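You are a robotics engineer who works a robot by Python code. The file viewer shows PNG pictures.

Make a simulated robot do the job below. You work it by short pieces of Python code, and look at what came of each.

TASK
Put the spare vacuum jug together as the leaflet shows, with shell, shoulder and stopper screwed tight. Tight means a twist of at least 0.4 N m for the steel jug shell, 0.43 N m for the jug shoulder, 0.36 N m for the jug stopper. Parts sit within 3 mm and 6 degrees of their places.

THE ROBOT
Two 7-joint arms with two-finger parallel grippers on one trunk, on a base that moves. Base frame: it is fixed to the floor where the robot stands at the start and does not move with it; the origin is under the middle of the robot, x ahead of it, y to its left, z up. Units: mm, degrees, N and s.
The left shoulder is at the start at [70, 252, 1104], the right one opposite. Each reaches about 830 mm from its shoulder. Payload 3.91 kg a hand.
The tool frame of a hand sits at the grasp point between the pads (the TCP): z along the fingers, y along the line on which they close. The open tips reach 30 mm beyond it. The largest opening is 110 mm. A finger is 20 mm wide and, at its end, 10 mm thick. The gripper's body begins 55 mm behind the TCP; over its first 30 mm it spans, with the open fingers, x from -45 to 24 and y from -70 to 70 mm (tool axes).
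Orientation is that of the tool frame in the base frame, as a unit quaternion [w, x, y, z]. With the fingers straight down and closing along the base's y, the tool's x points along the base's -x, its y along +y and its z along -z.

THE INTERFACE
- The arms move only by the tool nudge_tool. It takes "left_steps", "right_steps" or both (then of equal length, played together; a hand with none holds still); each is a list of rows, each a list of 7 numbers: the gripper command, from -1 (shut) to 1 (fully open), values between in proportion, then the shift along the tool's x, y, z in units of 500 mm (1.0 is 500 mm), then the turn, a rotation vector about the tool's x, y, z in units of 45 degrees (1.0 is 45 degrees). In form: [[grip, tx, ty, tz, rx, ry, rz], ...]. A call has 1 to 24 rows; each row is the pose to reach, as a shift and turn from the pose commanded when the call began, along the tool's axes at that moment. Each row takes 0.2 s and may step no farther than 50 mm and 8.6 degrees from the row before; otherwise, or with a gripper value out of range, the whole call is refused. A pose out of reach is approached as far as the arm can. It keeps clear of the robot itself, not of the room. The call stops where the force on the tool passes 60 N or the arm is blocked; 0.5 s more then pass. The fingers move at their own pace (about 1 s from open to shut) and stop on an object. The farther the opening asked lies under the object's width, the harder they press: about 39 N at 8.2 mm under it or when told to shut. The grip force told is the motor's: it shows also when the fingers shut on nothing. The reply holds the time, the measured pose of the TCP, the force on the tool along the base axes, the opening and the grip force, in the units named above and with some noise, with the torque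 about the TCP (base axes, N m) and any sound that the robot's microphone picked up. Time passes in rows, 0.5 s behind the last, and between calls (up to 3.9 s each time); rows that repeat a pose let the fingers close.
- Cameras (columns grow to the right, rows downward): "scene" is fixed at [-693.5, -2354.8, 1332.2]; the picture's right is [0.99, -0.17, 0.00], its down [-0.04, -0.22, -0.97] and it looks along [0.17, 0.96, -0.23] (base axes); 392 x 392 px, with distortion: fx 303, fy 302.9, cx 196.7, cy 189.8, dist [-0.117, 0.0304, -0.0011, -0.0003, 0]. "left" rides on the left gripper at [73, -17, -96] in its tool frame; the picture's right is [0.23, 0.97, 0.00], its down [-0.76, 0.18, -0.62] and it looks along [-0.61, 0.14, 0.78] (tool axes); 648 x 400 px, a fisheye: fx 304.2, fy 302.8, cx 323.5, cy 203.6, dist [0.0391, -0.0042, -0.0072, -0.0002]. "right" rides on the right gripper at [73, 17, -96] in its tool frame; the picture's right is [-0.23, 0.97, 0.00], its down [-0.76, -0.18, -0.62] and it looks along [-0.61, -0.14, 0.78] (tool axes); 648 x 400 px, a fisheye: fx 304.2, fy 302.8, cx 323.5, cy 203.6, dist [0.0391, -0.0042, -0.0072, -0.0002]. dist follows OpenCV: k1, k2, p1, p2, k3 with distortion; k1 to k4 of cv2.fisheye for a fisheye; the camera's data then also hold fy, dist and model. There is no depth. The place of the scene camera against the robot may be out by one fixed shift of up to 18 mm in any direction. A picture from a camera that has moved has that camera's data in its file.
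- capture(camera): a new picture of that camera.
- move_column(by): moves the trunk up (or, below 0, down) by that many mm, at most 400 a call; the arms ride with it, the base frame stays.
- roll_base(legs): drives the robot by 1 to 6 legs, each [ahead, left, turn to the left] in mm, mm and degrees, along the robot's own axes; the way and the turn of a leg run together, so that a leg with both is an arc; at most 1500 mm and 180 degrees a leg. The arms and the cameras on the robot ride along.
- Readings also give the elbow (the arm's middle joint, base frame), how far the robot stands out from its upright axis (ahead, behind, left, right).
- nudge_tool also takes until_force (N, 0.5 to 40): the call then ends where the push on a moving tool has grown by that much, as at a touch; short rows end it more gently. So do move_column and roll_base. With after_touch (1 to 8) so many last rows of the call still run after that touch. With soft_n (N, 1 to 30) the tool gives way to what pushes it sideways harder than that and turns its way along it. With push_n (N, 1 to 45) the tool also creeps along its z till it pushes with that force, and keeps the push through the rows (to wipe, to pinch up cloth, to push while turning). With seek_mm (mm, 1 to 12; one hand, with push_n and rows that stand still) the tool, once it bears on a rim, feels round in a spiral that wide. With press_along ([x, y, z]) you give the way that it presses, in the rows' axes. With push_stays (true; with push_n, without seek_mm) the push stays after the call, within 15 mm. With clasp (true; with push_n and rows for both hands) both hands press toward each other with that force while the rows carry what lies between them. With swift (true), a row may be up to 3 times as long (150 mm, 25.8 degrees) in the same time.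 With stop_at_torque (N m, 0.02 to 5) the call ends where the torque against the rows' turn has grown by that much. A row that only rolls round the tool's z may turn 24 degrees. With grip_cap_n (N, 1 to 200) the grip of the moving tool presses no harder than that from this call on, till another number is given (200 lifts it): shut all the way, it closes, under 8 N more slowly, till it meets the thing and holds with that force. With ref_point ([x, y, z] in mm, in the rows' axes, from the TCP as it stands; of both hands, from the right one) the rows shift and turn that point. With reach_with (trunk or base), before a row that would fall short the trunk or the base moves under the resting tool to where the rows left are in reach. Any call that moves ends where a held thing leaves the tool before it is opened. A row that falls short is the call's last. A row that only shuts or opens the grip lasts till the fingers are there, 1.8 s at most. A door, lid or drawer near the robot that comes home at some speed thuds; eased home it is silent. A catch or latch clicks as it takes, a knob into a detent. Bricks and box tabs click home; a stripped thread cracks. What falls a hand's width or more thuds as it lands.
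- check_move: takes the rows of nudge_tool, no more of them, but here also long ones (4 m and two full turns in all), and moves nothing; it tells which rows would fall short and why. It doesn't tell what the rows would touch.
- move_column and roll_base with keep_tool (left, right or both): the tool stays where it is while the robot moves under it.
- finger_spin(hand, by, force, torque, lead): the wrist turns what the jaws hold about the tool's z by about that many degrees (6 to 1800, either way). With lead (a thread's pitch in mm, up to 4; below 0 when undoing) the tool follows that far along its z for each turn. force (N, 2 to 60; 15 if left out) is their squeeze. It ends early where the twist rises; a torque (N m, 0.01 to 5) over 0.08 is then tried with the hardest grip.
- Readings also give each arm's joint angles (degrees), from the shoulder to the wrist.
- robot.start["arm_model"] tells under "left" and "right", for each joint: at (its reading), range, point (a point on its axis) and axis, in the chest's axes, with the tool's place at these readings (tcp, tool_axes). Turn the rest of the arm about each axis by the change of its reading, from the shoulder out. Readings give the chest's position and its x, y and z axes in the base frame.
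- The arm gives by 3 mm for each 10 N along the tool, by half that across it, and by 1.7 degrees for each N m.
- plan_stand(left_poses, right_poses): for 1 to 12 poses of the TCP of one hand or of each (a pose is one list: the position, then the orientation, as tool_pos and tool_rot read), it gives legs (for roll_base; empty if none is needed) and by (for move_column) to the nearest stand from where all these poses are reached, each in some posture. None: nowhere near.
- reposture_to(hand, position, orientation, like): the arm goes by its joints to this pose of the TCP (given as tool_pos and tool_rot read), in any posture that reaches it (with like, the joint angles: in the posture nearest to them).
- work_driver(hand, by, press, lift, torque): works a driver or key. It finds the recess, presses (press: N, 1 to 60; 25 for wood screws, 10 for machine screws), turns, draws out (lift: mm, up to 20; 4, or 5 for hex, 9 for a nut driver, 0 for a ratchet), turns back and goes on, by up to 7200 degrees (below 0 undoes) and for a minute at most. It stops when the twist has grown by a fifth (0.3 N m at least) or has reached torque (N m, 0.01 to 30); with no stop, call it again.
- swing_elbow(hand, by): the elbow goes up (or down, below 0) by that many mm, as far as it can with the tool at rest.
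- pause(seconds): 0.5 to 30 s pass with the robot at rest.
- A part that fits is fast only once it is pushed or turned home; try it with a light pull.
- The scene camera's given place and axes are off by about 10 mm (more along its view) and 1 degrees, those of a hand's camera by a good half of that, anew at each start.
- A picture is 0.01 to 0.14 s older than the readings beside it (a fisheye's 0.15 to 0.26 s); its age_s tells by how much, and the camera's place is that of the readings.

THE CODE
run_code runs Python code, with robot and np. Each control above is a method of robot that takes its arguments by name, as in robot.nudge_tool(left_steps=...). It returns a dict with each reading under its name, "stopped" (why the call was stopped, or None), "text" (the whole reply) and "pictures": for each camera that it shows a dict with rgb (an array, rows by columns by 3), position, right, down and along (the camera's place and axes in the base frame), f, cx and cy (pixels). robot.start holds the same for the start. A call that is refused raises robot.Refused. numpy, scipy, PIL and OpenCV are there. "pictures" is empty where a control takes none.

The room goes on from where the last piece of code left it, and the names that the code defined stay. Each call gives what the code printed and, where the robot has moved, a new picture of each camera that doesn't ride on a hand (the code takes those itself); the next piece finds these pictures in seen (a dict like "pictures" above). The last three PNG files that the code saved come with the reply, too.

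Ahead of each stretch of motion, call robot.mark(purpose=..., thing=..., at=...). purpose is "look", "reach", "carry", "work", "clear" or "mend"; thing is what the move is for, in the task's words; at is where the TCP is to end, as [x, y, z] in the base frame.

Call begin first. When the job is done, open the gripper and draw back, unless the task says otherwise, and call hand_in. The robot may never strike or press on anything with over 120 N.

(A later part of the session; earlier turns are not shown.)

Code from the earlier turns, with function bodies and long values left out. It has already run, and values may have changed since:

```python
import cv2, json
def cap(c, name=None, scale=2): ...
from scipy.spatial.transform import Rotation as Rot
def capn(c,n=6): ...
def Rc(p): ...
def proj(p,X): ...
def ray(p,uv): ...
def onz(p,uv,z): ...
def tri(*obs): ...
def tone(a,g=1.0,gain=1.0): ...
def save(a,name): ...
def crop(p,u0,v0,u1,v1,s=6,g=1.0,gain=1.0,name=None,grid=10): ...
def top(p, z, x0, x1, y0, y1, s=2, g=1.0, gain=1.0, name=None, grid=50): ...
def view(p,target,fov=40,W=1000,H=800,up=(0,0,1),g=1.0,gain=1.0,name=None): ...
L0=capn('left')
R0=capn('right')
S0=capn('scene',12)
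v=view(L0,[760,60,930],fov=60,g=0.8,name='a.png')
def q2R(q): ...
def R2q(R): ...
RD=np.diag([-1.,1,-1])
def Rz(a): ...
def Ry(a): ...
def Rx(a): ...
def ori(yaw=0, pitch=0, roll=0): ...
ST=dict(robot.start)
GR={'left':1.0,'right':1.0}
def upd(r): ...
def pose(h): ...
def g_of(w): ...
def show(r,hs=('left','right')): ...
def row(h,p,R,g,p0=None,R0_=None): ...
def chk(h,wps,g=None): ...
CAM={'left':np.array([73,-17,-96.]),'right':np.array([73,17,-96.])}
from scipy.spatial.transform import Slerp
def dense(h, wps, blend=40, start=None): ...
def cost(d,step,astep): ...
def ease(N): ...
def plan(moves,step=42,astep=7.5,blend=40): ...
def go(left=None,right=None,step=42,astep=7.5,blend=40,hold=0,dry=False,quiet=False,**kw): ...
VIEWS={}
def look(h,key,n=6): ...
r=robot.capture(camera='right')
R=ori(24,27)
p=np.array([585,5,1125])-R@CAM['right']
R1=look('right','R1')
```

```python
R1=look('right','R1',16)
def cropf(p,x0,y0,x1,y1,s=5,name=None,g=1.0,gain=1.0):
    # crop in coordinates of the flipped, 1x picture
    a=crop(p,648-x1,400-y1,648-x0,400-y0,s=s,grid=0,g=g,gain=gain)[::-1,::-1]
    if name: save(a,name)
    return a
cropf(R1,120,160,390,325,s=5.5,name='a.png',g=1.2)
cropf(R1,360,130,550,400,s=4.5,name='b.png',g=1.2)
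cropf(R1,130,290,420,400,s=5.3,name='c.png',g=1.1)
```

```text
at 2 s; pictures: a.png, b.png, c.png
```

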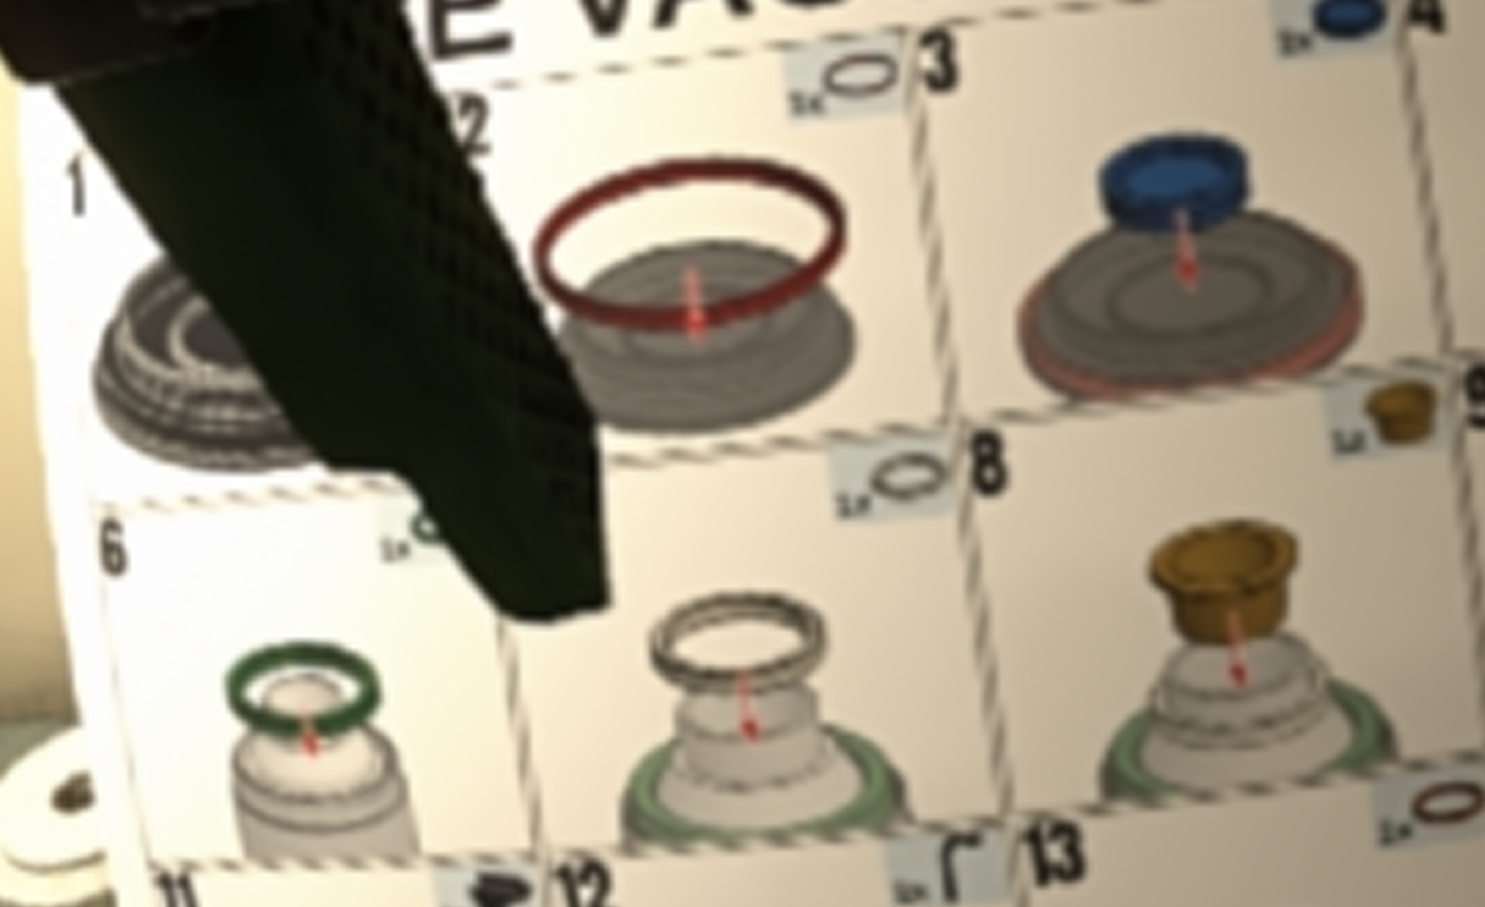

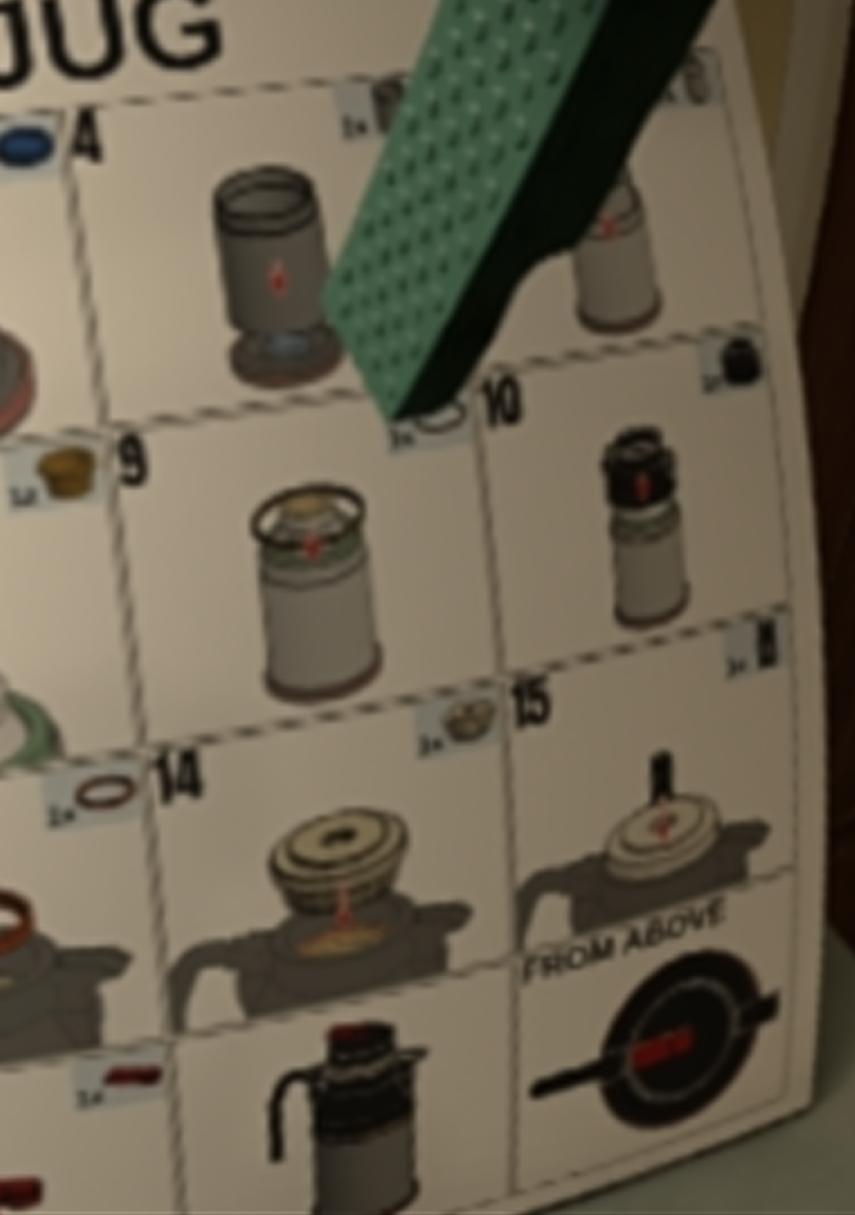

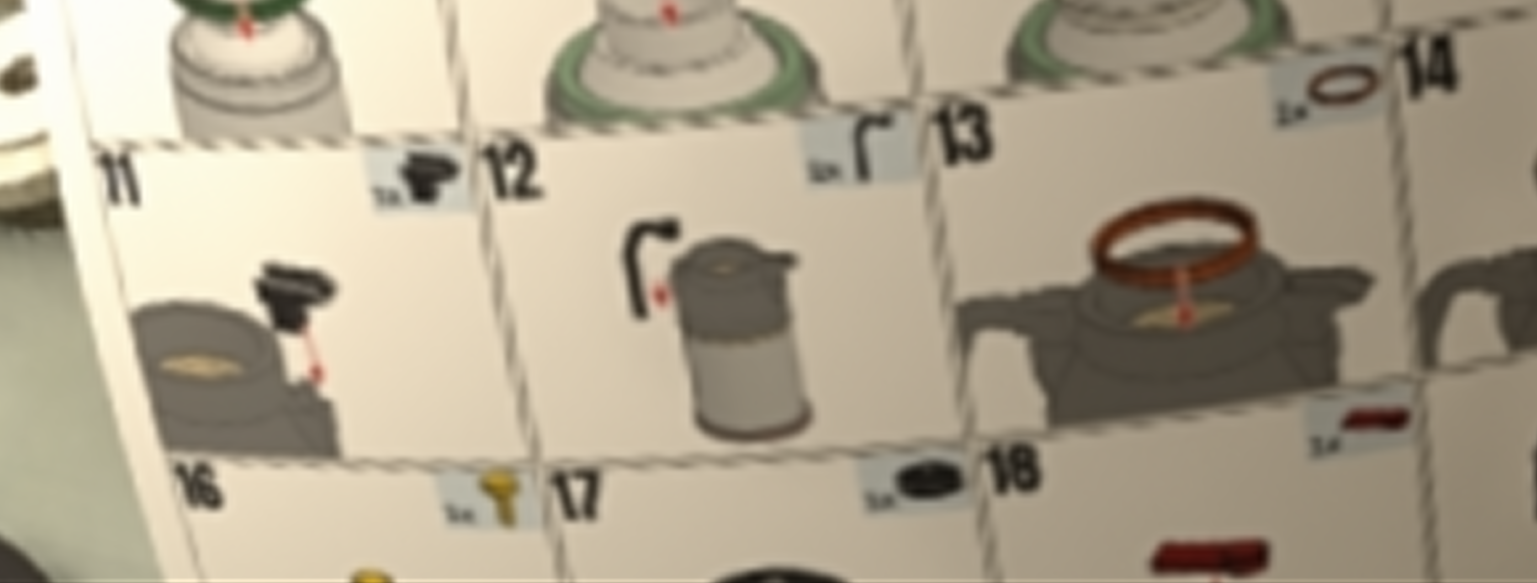

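```python
def camat(h,p,R):
    b=VIEWS['L0' if h=='left' else 'R0']; p0,R0_=b['tool']
    c=dict(b); dR=R@R0_.T
    c['position']=np.asarray(p)+dR@(b['position']-p0)
    for k in ('right','down','along'): c[k]=dR@b[k]
    return c
# leaflet plane: bottom edge on the counter, 29 deg lean
A=np.array([689.2,91.8,795]); e=np.array([36.4,-146.9,0]); e/=np.linalg.norm(e)
nh=np.array([-e[1],e[0],0]); upv=np.array([897,-89,1066])-A; upv-=e*(upv@e); print(upv,np.linalg.norm(upv)); upv/=np.linalg.norm(upv)
nl=np.cross(e,upv)
def onplane(p,uv,A,n):
    d=ray(p,uv); return p['position']+d*((A-p['position'])@n/(d@n))
for uv in [(648-540,400-373),(648-160,400-378),(648-122,400-175),(648-522,400-128)]:
    X=onplane(R1,uv,A,nl); print(X,(X-A)@e,(X-A)@upv)
R=ori(14,3); p=np.array([612,-25,1135])-R@CAM['right']; print(p)
c=camat('right',p,R)
pts=[A+e*a+upv*b for a in(-130,-55,20,95,170,245) for b in (10,80,150)]+[[650,-220,795],[900,-130,800],[590,-105,960]]
im=cv2.resize(R0['rgb'],None,fx=2,fy=2).astype(np.uint8)
for uv in proj(c,np.array(pts)): cv2.circle(im,(int(uv[0]*2),int(uv[1]*2)),6,(255,0,255),-1)
save(im[::-1,::-1],'a.png')
```

```text
[153.57  38.05 271.  ] 313.8041806979437
[ 766.74 -164.17  818.47] 267.10197120484054 27.175734982046297
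[689.79 239.07 856.65] -142.80458400062898 71.39176165567548
[ 793.77  282.93 1047.59] -160.36462421678073 292.48887887136186
[ 897.65 -127.6  1051.17] 263.09543177104837 296.6335749069156
[ 691.72  -22.64 1042.95]
at 2 s; pictures: a.png
```

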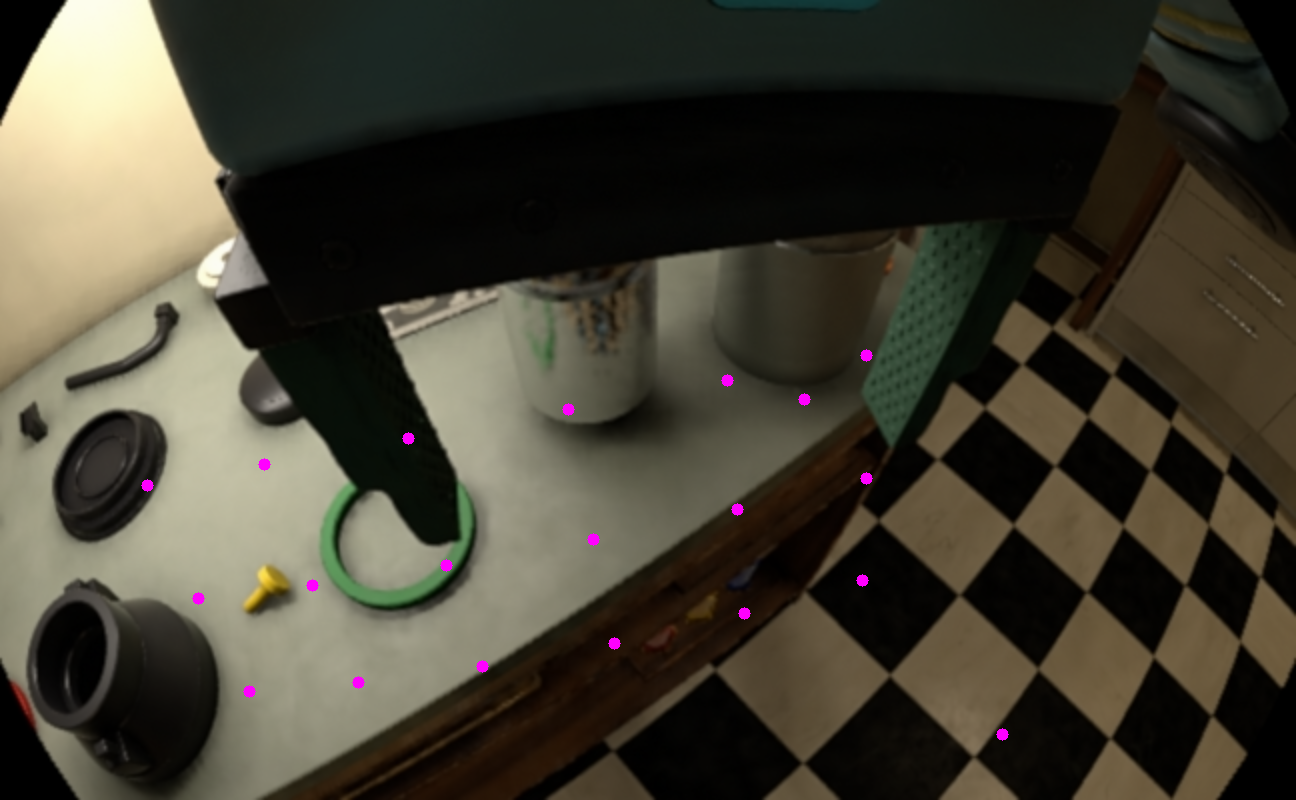

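```python
R=ori(14,0); p=np.array([605,-30,1135])-R@CAM['right']; print(p)
robot.mark(purpose='look',thing='leaflet',at=p.tolist())
go(right=[(p,R)])
R2=look('right','R2',16)
def full(p,name,s=2,g=1.0,gain=1.0): save(tone(cv2.resize(p['rgb'],None,fx=s,fy=s,interpolation=cv2.INTER_CUBIC),g,gain)[::-1,::-1],name)
full(R2,'a.png')
def rect(p,O,ex,ey,a0,a1,b0,b1,s,name=None,g=1.0,gain=1.0):
    a,b=np.meshgrid(a0+np.arange(int((a1-a0)*s))/s,b1-np.arange(int((b1-b0)*s))/s)
    uv=proj(p,O+a[...,None]*ex+b[...,None]*ey).astype(np.float32)
    im=tone(cv2.remap(p['rgb'].astype(np.float32),uv[...,0],uv[...,1],cv2.INTER_CUBIC),g,gain)
    if name: save(im,name)
    return im
rect(R2,A,e,upv,-170,280,0,230,3.4,'b.png');
```

```text
[ 679.94  -28.83 1039.  ]
t 3.5 stopped: None
  right [683.2, -2.9, 1052.6] z [0.177, 0.068, -0.982] yaw 17.8 F [0.1, 0.4, 0.4] T [-0.03, -0.02, -0.01] open 109.7 gf 0.0 
     q [129.9, -11.6, -76.5, 21.3, 80.9, -92.9, 15.2] elb [385.0, -157.0, 1172.9]
  >> right hand out of reach, approached as far as the arm can: row 4 (row 4: the arm is stretched; short by 19.0 mm and 8.0 degrees)
  >> right joints allow a turn about the tool's z of: [10.0, -180.0]
at 4 s; pictures: scene, a.png, b.png
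```

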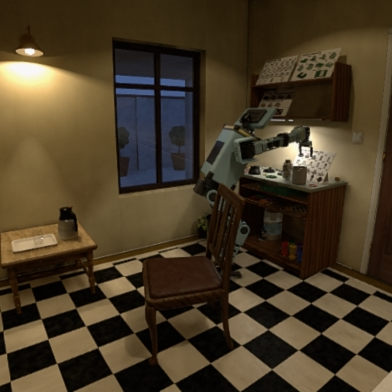

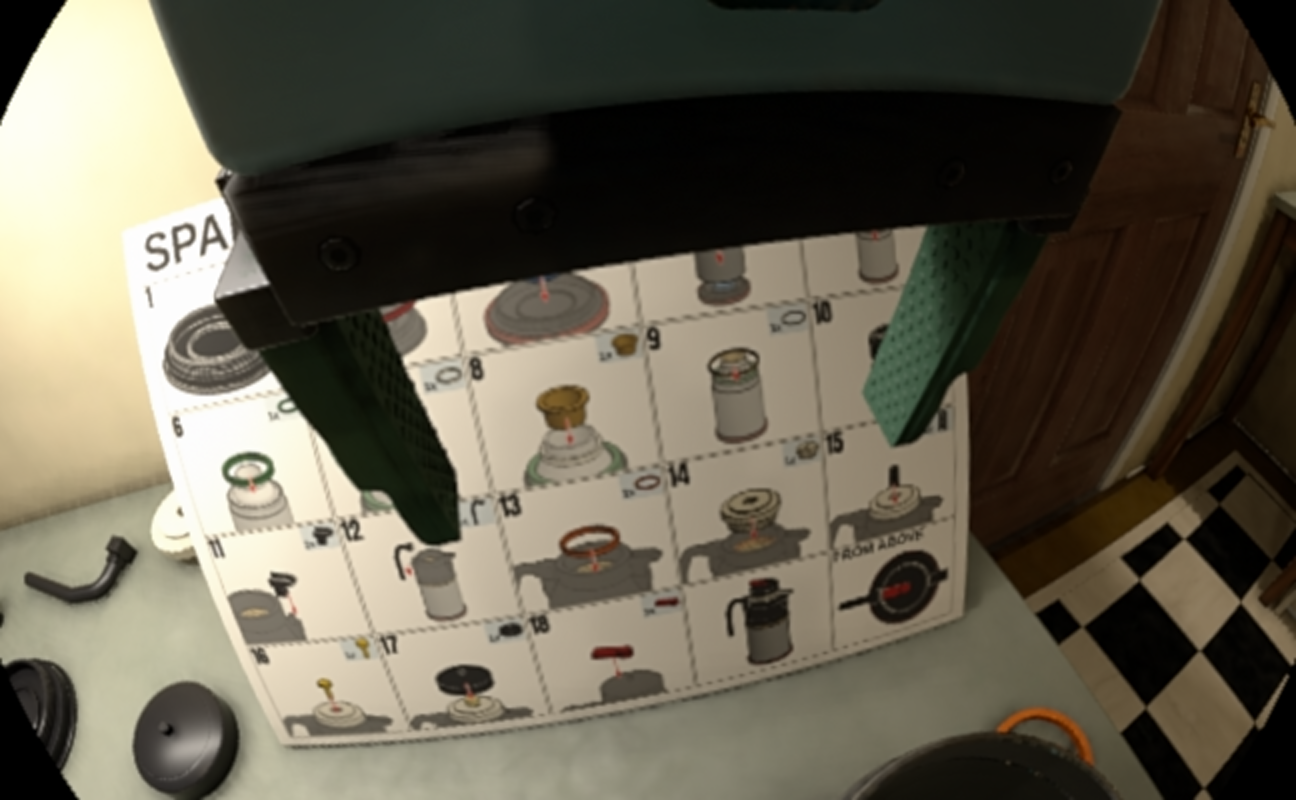

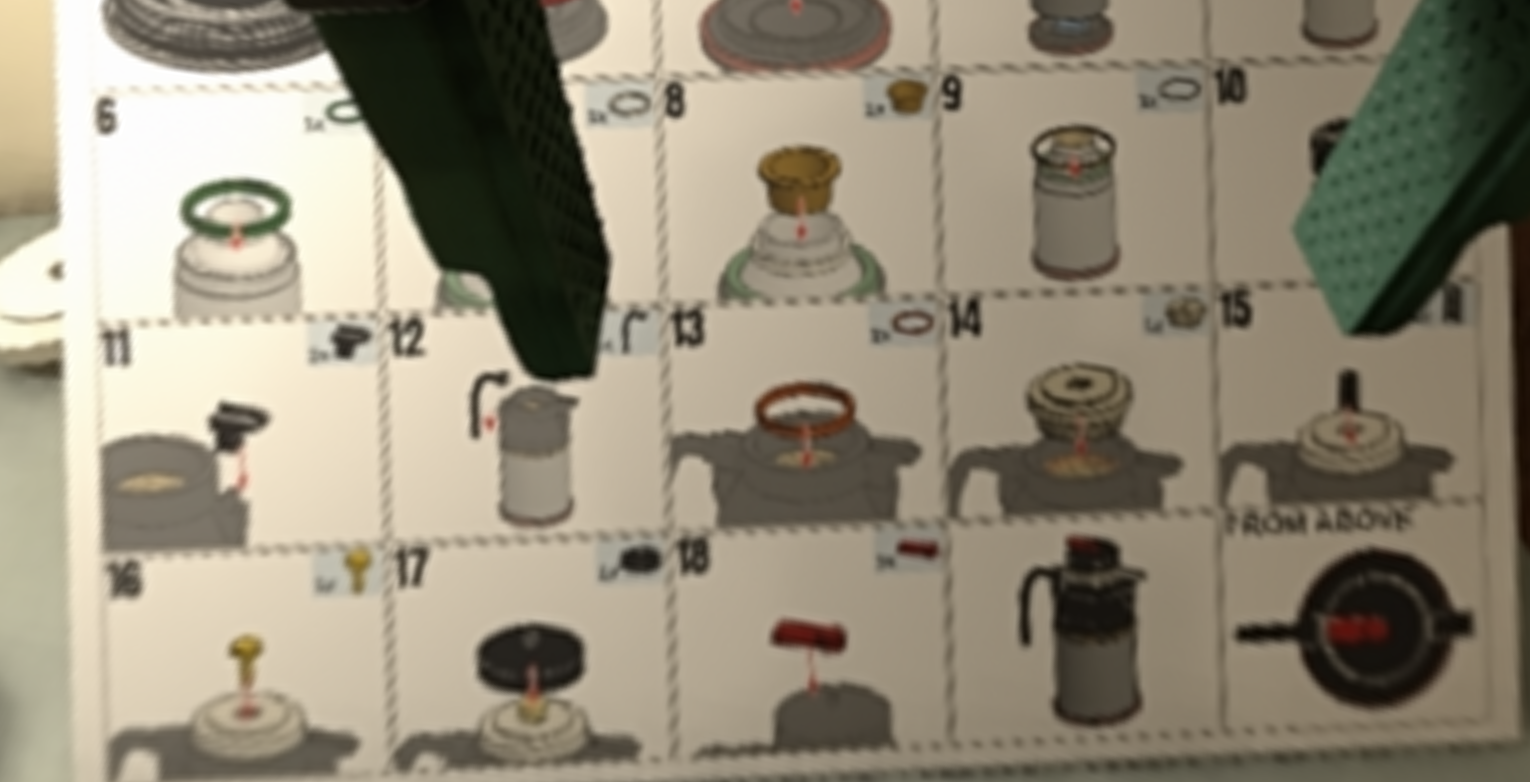

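```python
rect(R2,A,e,upv,-150,30,0,150,8,'a.png',g=0.9);
rect(R2,A,e,upv,20,280,0,150,6,'b.png',g=0.75);
cropf(R2,0,230,150,400,s=6,name='c.png',g=0.75);
```

```text
at 4 s; pictures: a.png, b.png, c.png
```

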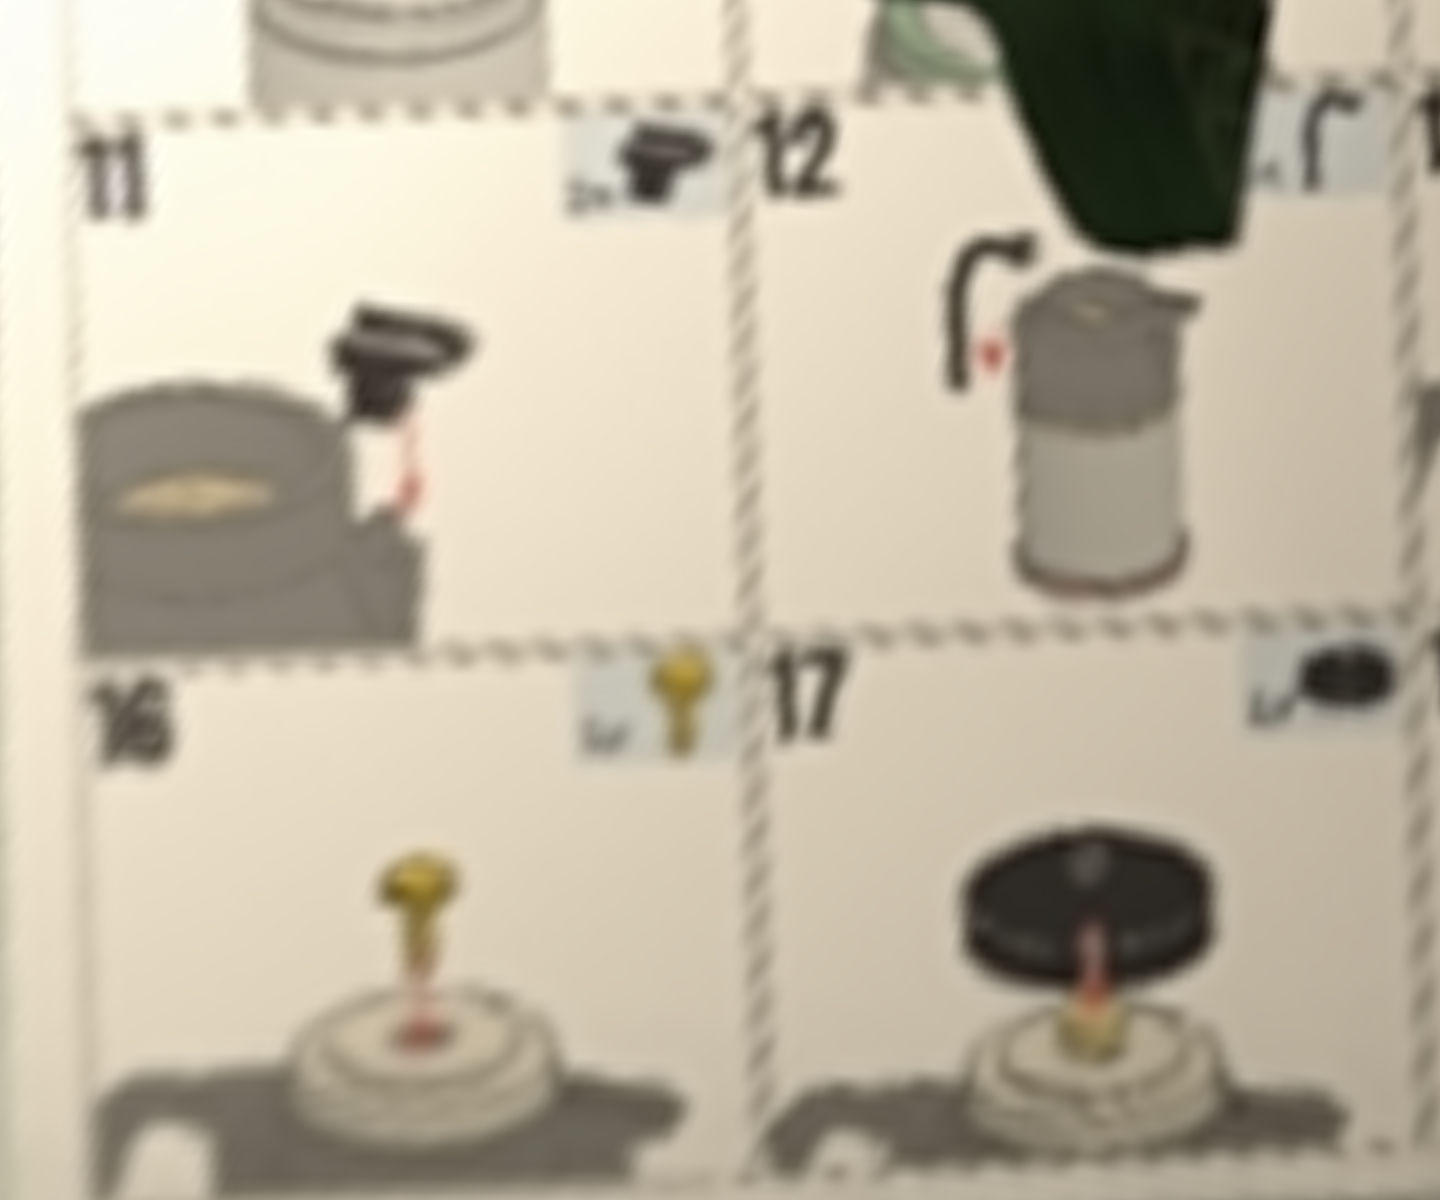

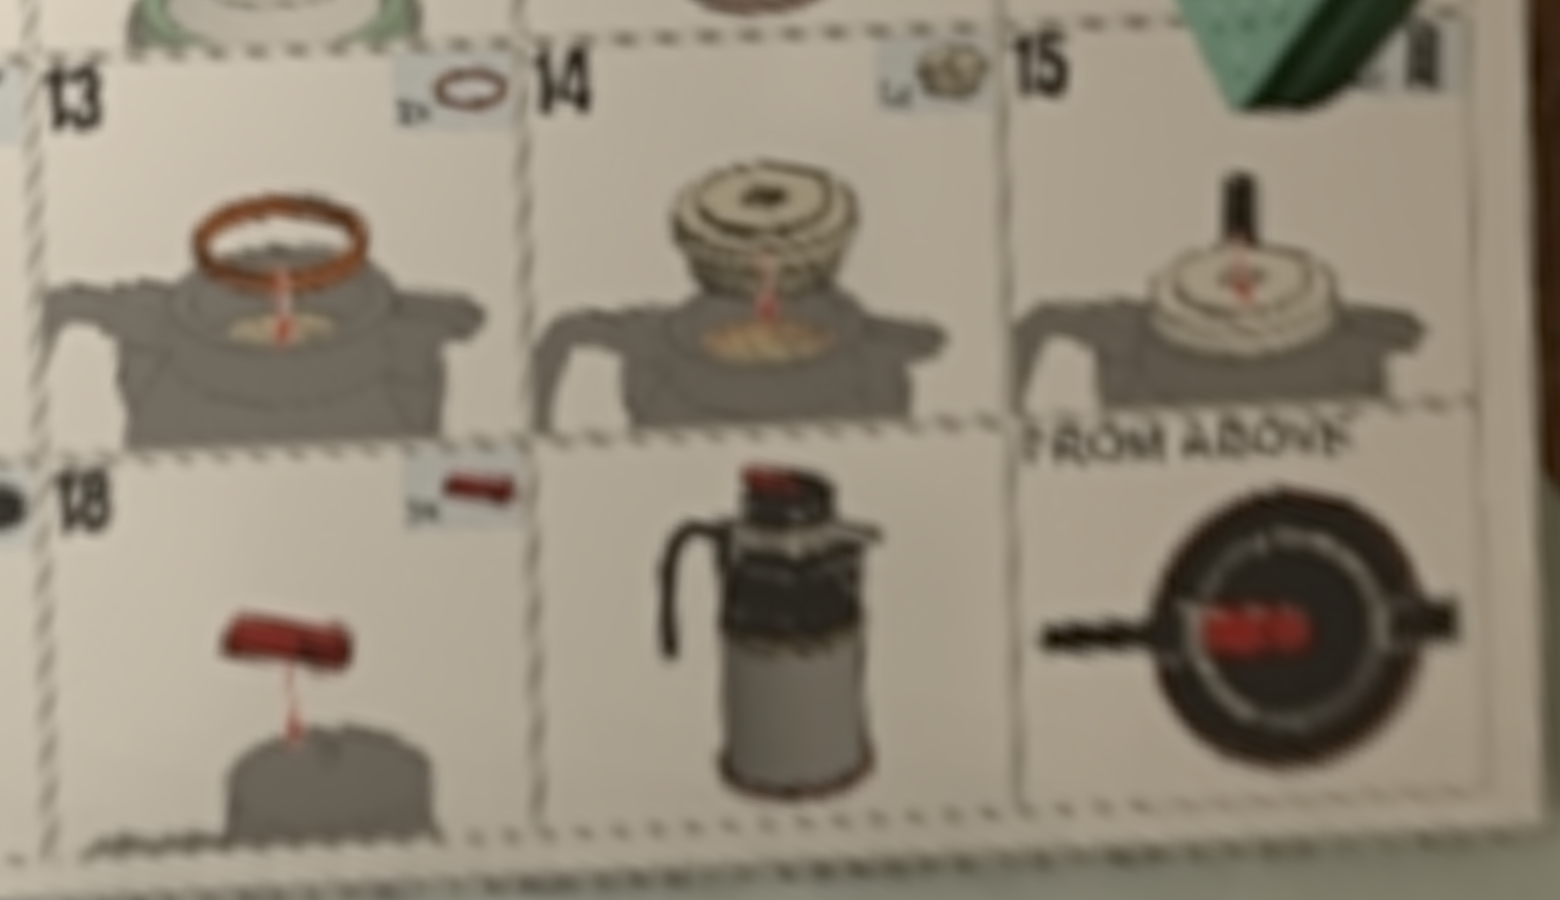

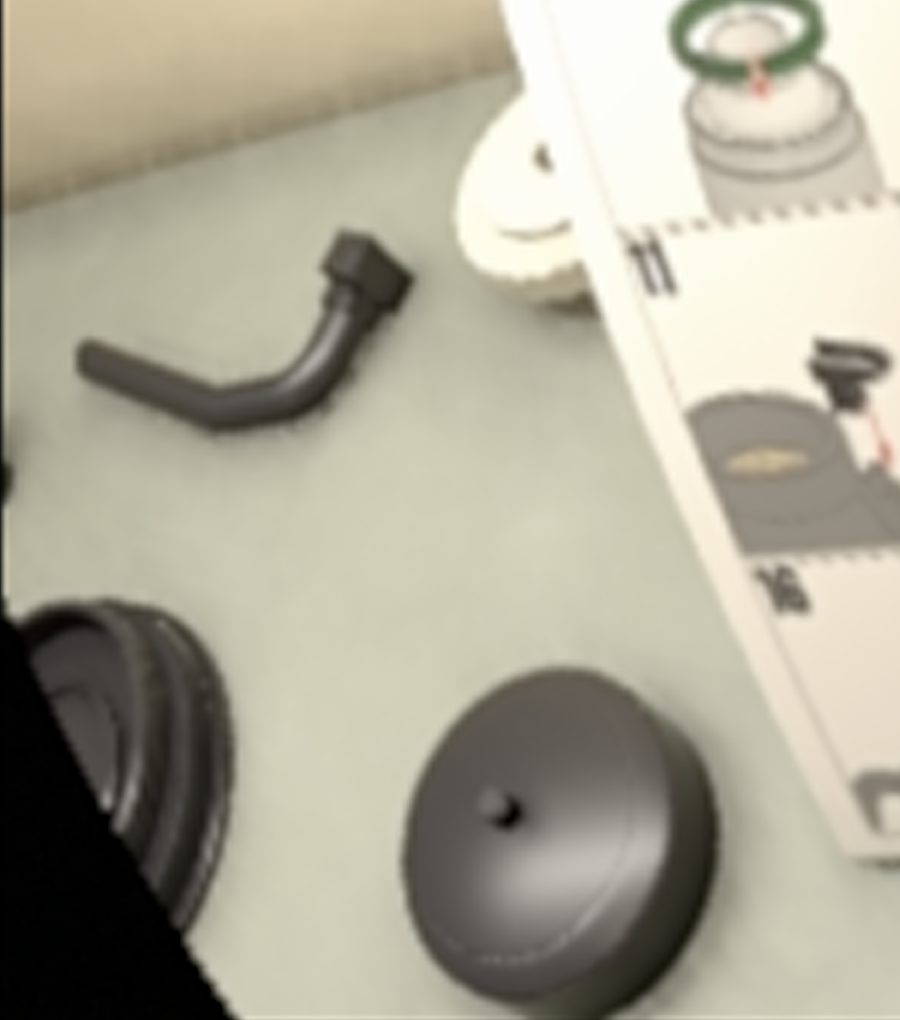

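```python
for k in ('L0','R0','R1','R2'):
    p=VIEWS[k]; t,R=p['tool']; print(k,R.T@(p['position']-t),(R.T@p['along']).round(4).tolist(),(R.T@p['right']).round(4).tolist())
def mark(im,p,X,u0,v0,s,col=(255,0,255),r=3):
    for uv in np.atleast_2d(proj(p,np.asarray(X,float))):
        cv2.circle(im,(int(round((uv[0]-u0)*s)),int(round((uv[1]-v0)*s))),r,col,1)
ims=[]
for k,boxes in (('L0',[(140,105,230,195),(400,155,490,245)]),('R2',[(150,155,240,245),(400,105,490,195)])):
    p=VIEWS[k]; t,R=p['tool']; rowi=[]
    for b in boxes:
        im=crop(p,*b,s=7,g=0.55)
        pts=[t+R@np.array([x,y,z]) for x in(-10,10) for y in(-55,55,-65,65) for z in(30,)]
        mark(im,p,pts,b[0],b[1],7)
        mark(im,p,[t+R@np.array([x,y,z]) for x in(-10,10) for y in(-55,55) for z in(20,10,0,-10)],b[0],b[1],7,(255,255,0),2)
        rowi.append(im)
    ims.append(np.hstack(rowi))
save(np.vstack(ims),'a.png')
n_=np.array([0.93,0.37,0]); n_/=np.linalg.norm(n_); w_=np.array([-n_[1],n_[0],0])
def uw(X): return np.array([X@n_,X@w_,X[2]])
for nm,uv in (('shelf back bottom R',(346.5,121)),('counter back R',(347,181.5))):
    print(nm,uw(onplane(S0,uv,953*n_,n_)))
Xs=onplane(S0,(346.5,121),953*n_,n_)
print('shelf front bottom R',uw(onplane(S0,(331,121),Xs,w_)))
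Xc=onplane(S0,(347,181.5),953*n_,n_)
print('counter front R',uw(onplane(S0,(310,188.5),Xc,w_)))
```

```text
L0 [ 71.07 -15.74 -94.7 ] [-0.6063, 0.1437, 0.7822] [0.2293, 0.9733, -0.001]
R0 [ 74.41  17.81 -95.08] [-0.6074, -0.1393, 0.782] [-0.2262, 0.974, -0.0022]
R1 [ 71.97  18.43 -95.63] [-0.6066, -0.141, 0.7824] [-0.2275, 0.9738, -0.001]
R2 [ 72.9   16.85 -94.81] [-0.6059, -0.1425, 0.7827] [-0.2289, 0.9734, -0.0]
shelf back bottom R [ 953.   -392.45 1336.31]
counter back R [ 953.   -453.97  812.29]
shelf front bottom R [ 726.34 -392.45 1333.18]
counter front R [ 436.97 -453.97  810.74]
at 4 s; pictures: a.png
```

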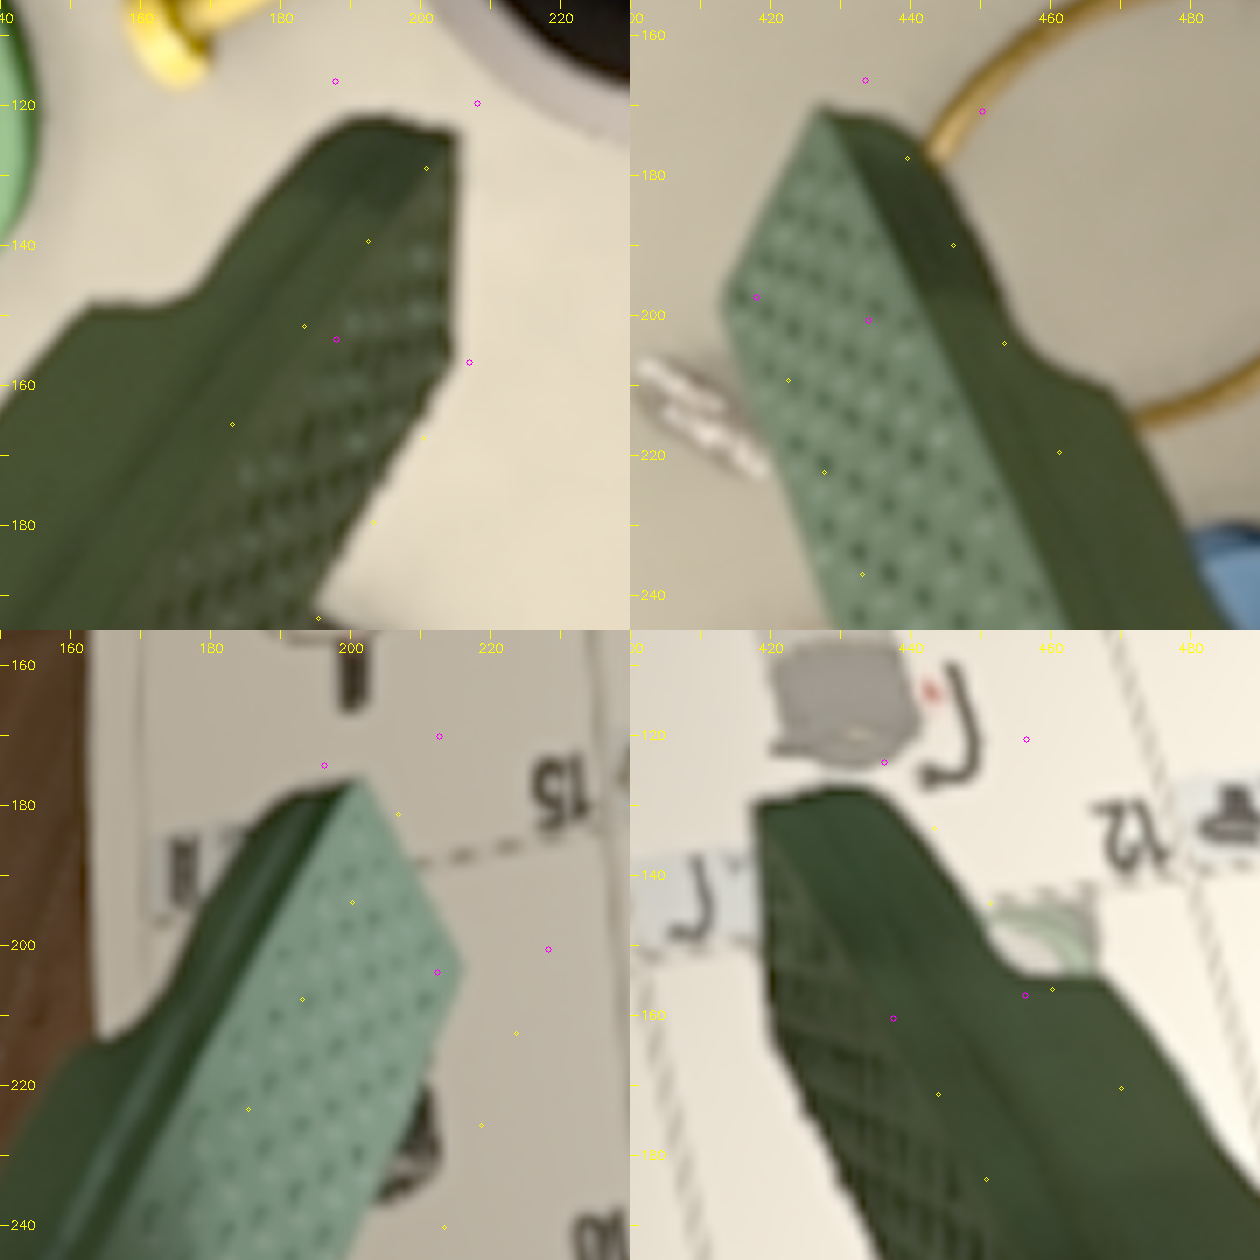

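```python
for h in ('left','right'):
    for i in range(4):
        p=robot.capture(camera=h)['pictures'][h]; print(h,p['position'].tolist(),p['along'].tolist(),p['right'].tolist(),p['down'].tolist())
L0b=look('left','L0b',24)
print(np.abs(L0b['rgb']-L0['rgb']).mean())
cropf(L0b,280,140,470,400,s=5,name='a.png',g=0.55)
cropf(L0b,100,100,300,400,s=4.5,name='b.png',g=0.8)
cropf(R0,0,130,150,400,s=5,name='c.png',g=0.55);
```

```text
left [290.8, 460.3, 1144.7] [0.6066, 0.1425, -0.7822] [-0.2273, 0.9738, 0.001] [0.7618, 0.1772, 0.6231]
left [290.8, 460.3, 1144.7] [0.6066, 0.1425, -0.7822] [-0.2273, 0.9738, 0.001] [0.7618, 0.1772, 0.6231]
left [290.8, 460.3, 1144.7] [0.6066, 0.1425, -0.7822] [-0.2273, 0.9738, 0.001] [0.7618, 0.1772, 0.6231]
left [290.8, 460.3, 1144.7] [0.6066, 0.1425, -0.7822] [-0.2273, 0.9738, 0.001] [0.7618, 0.1772, 0.6231]
right [593.1, -15.1, 1132.1] [0.7487, 0.0987, -0.6556] [-0.0842, 0.995, 0.0537] [0.6576, 0.015, 0.7532]
right [593.1, -15.1, 1132.1] [0.7487, 0.0987, -0.6556] [-0.0842, 0.995, 0.0537] [0.6576, 0.015, 0.7532]
right [593.1, -15.1, 1132.1] [0.7487, 0.0987, -0.6556] [-0.0842, 0.995, 0.0537] [0.6576, 0.015, 0.7532]
right [593.1, -15.1, 1132.1] [0.7487, 0.0987, -0.6556] [-0.0842, 0.995, 0.0537] [0.6576, 0.015, 0.7532]
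1.3058236
at 4 s; pictures: a.png, b.png, c.png
```

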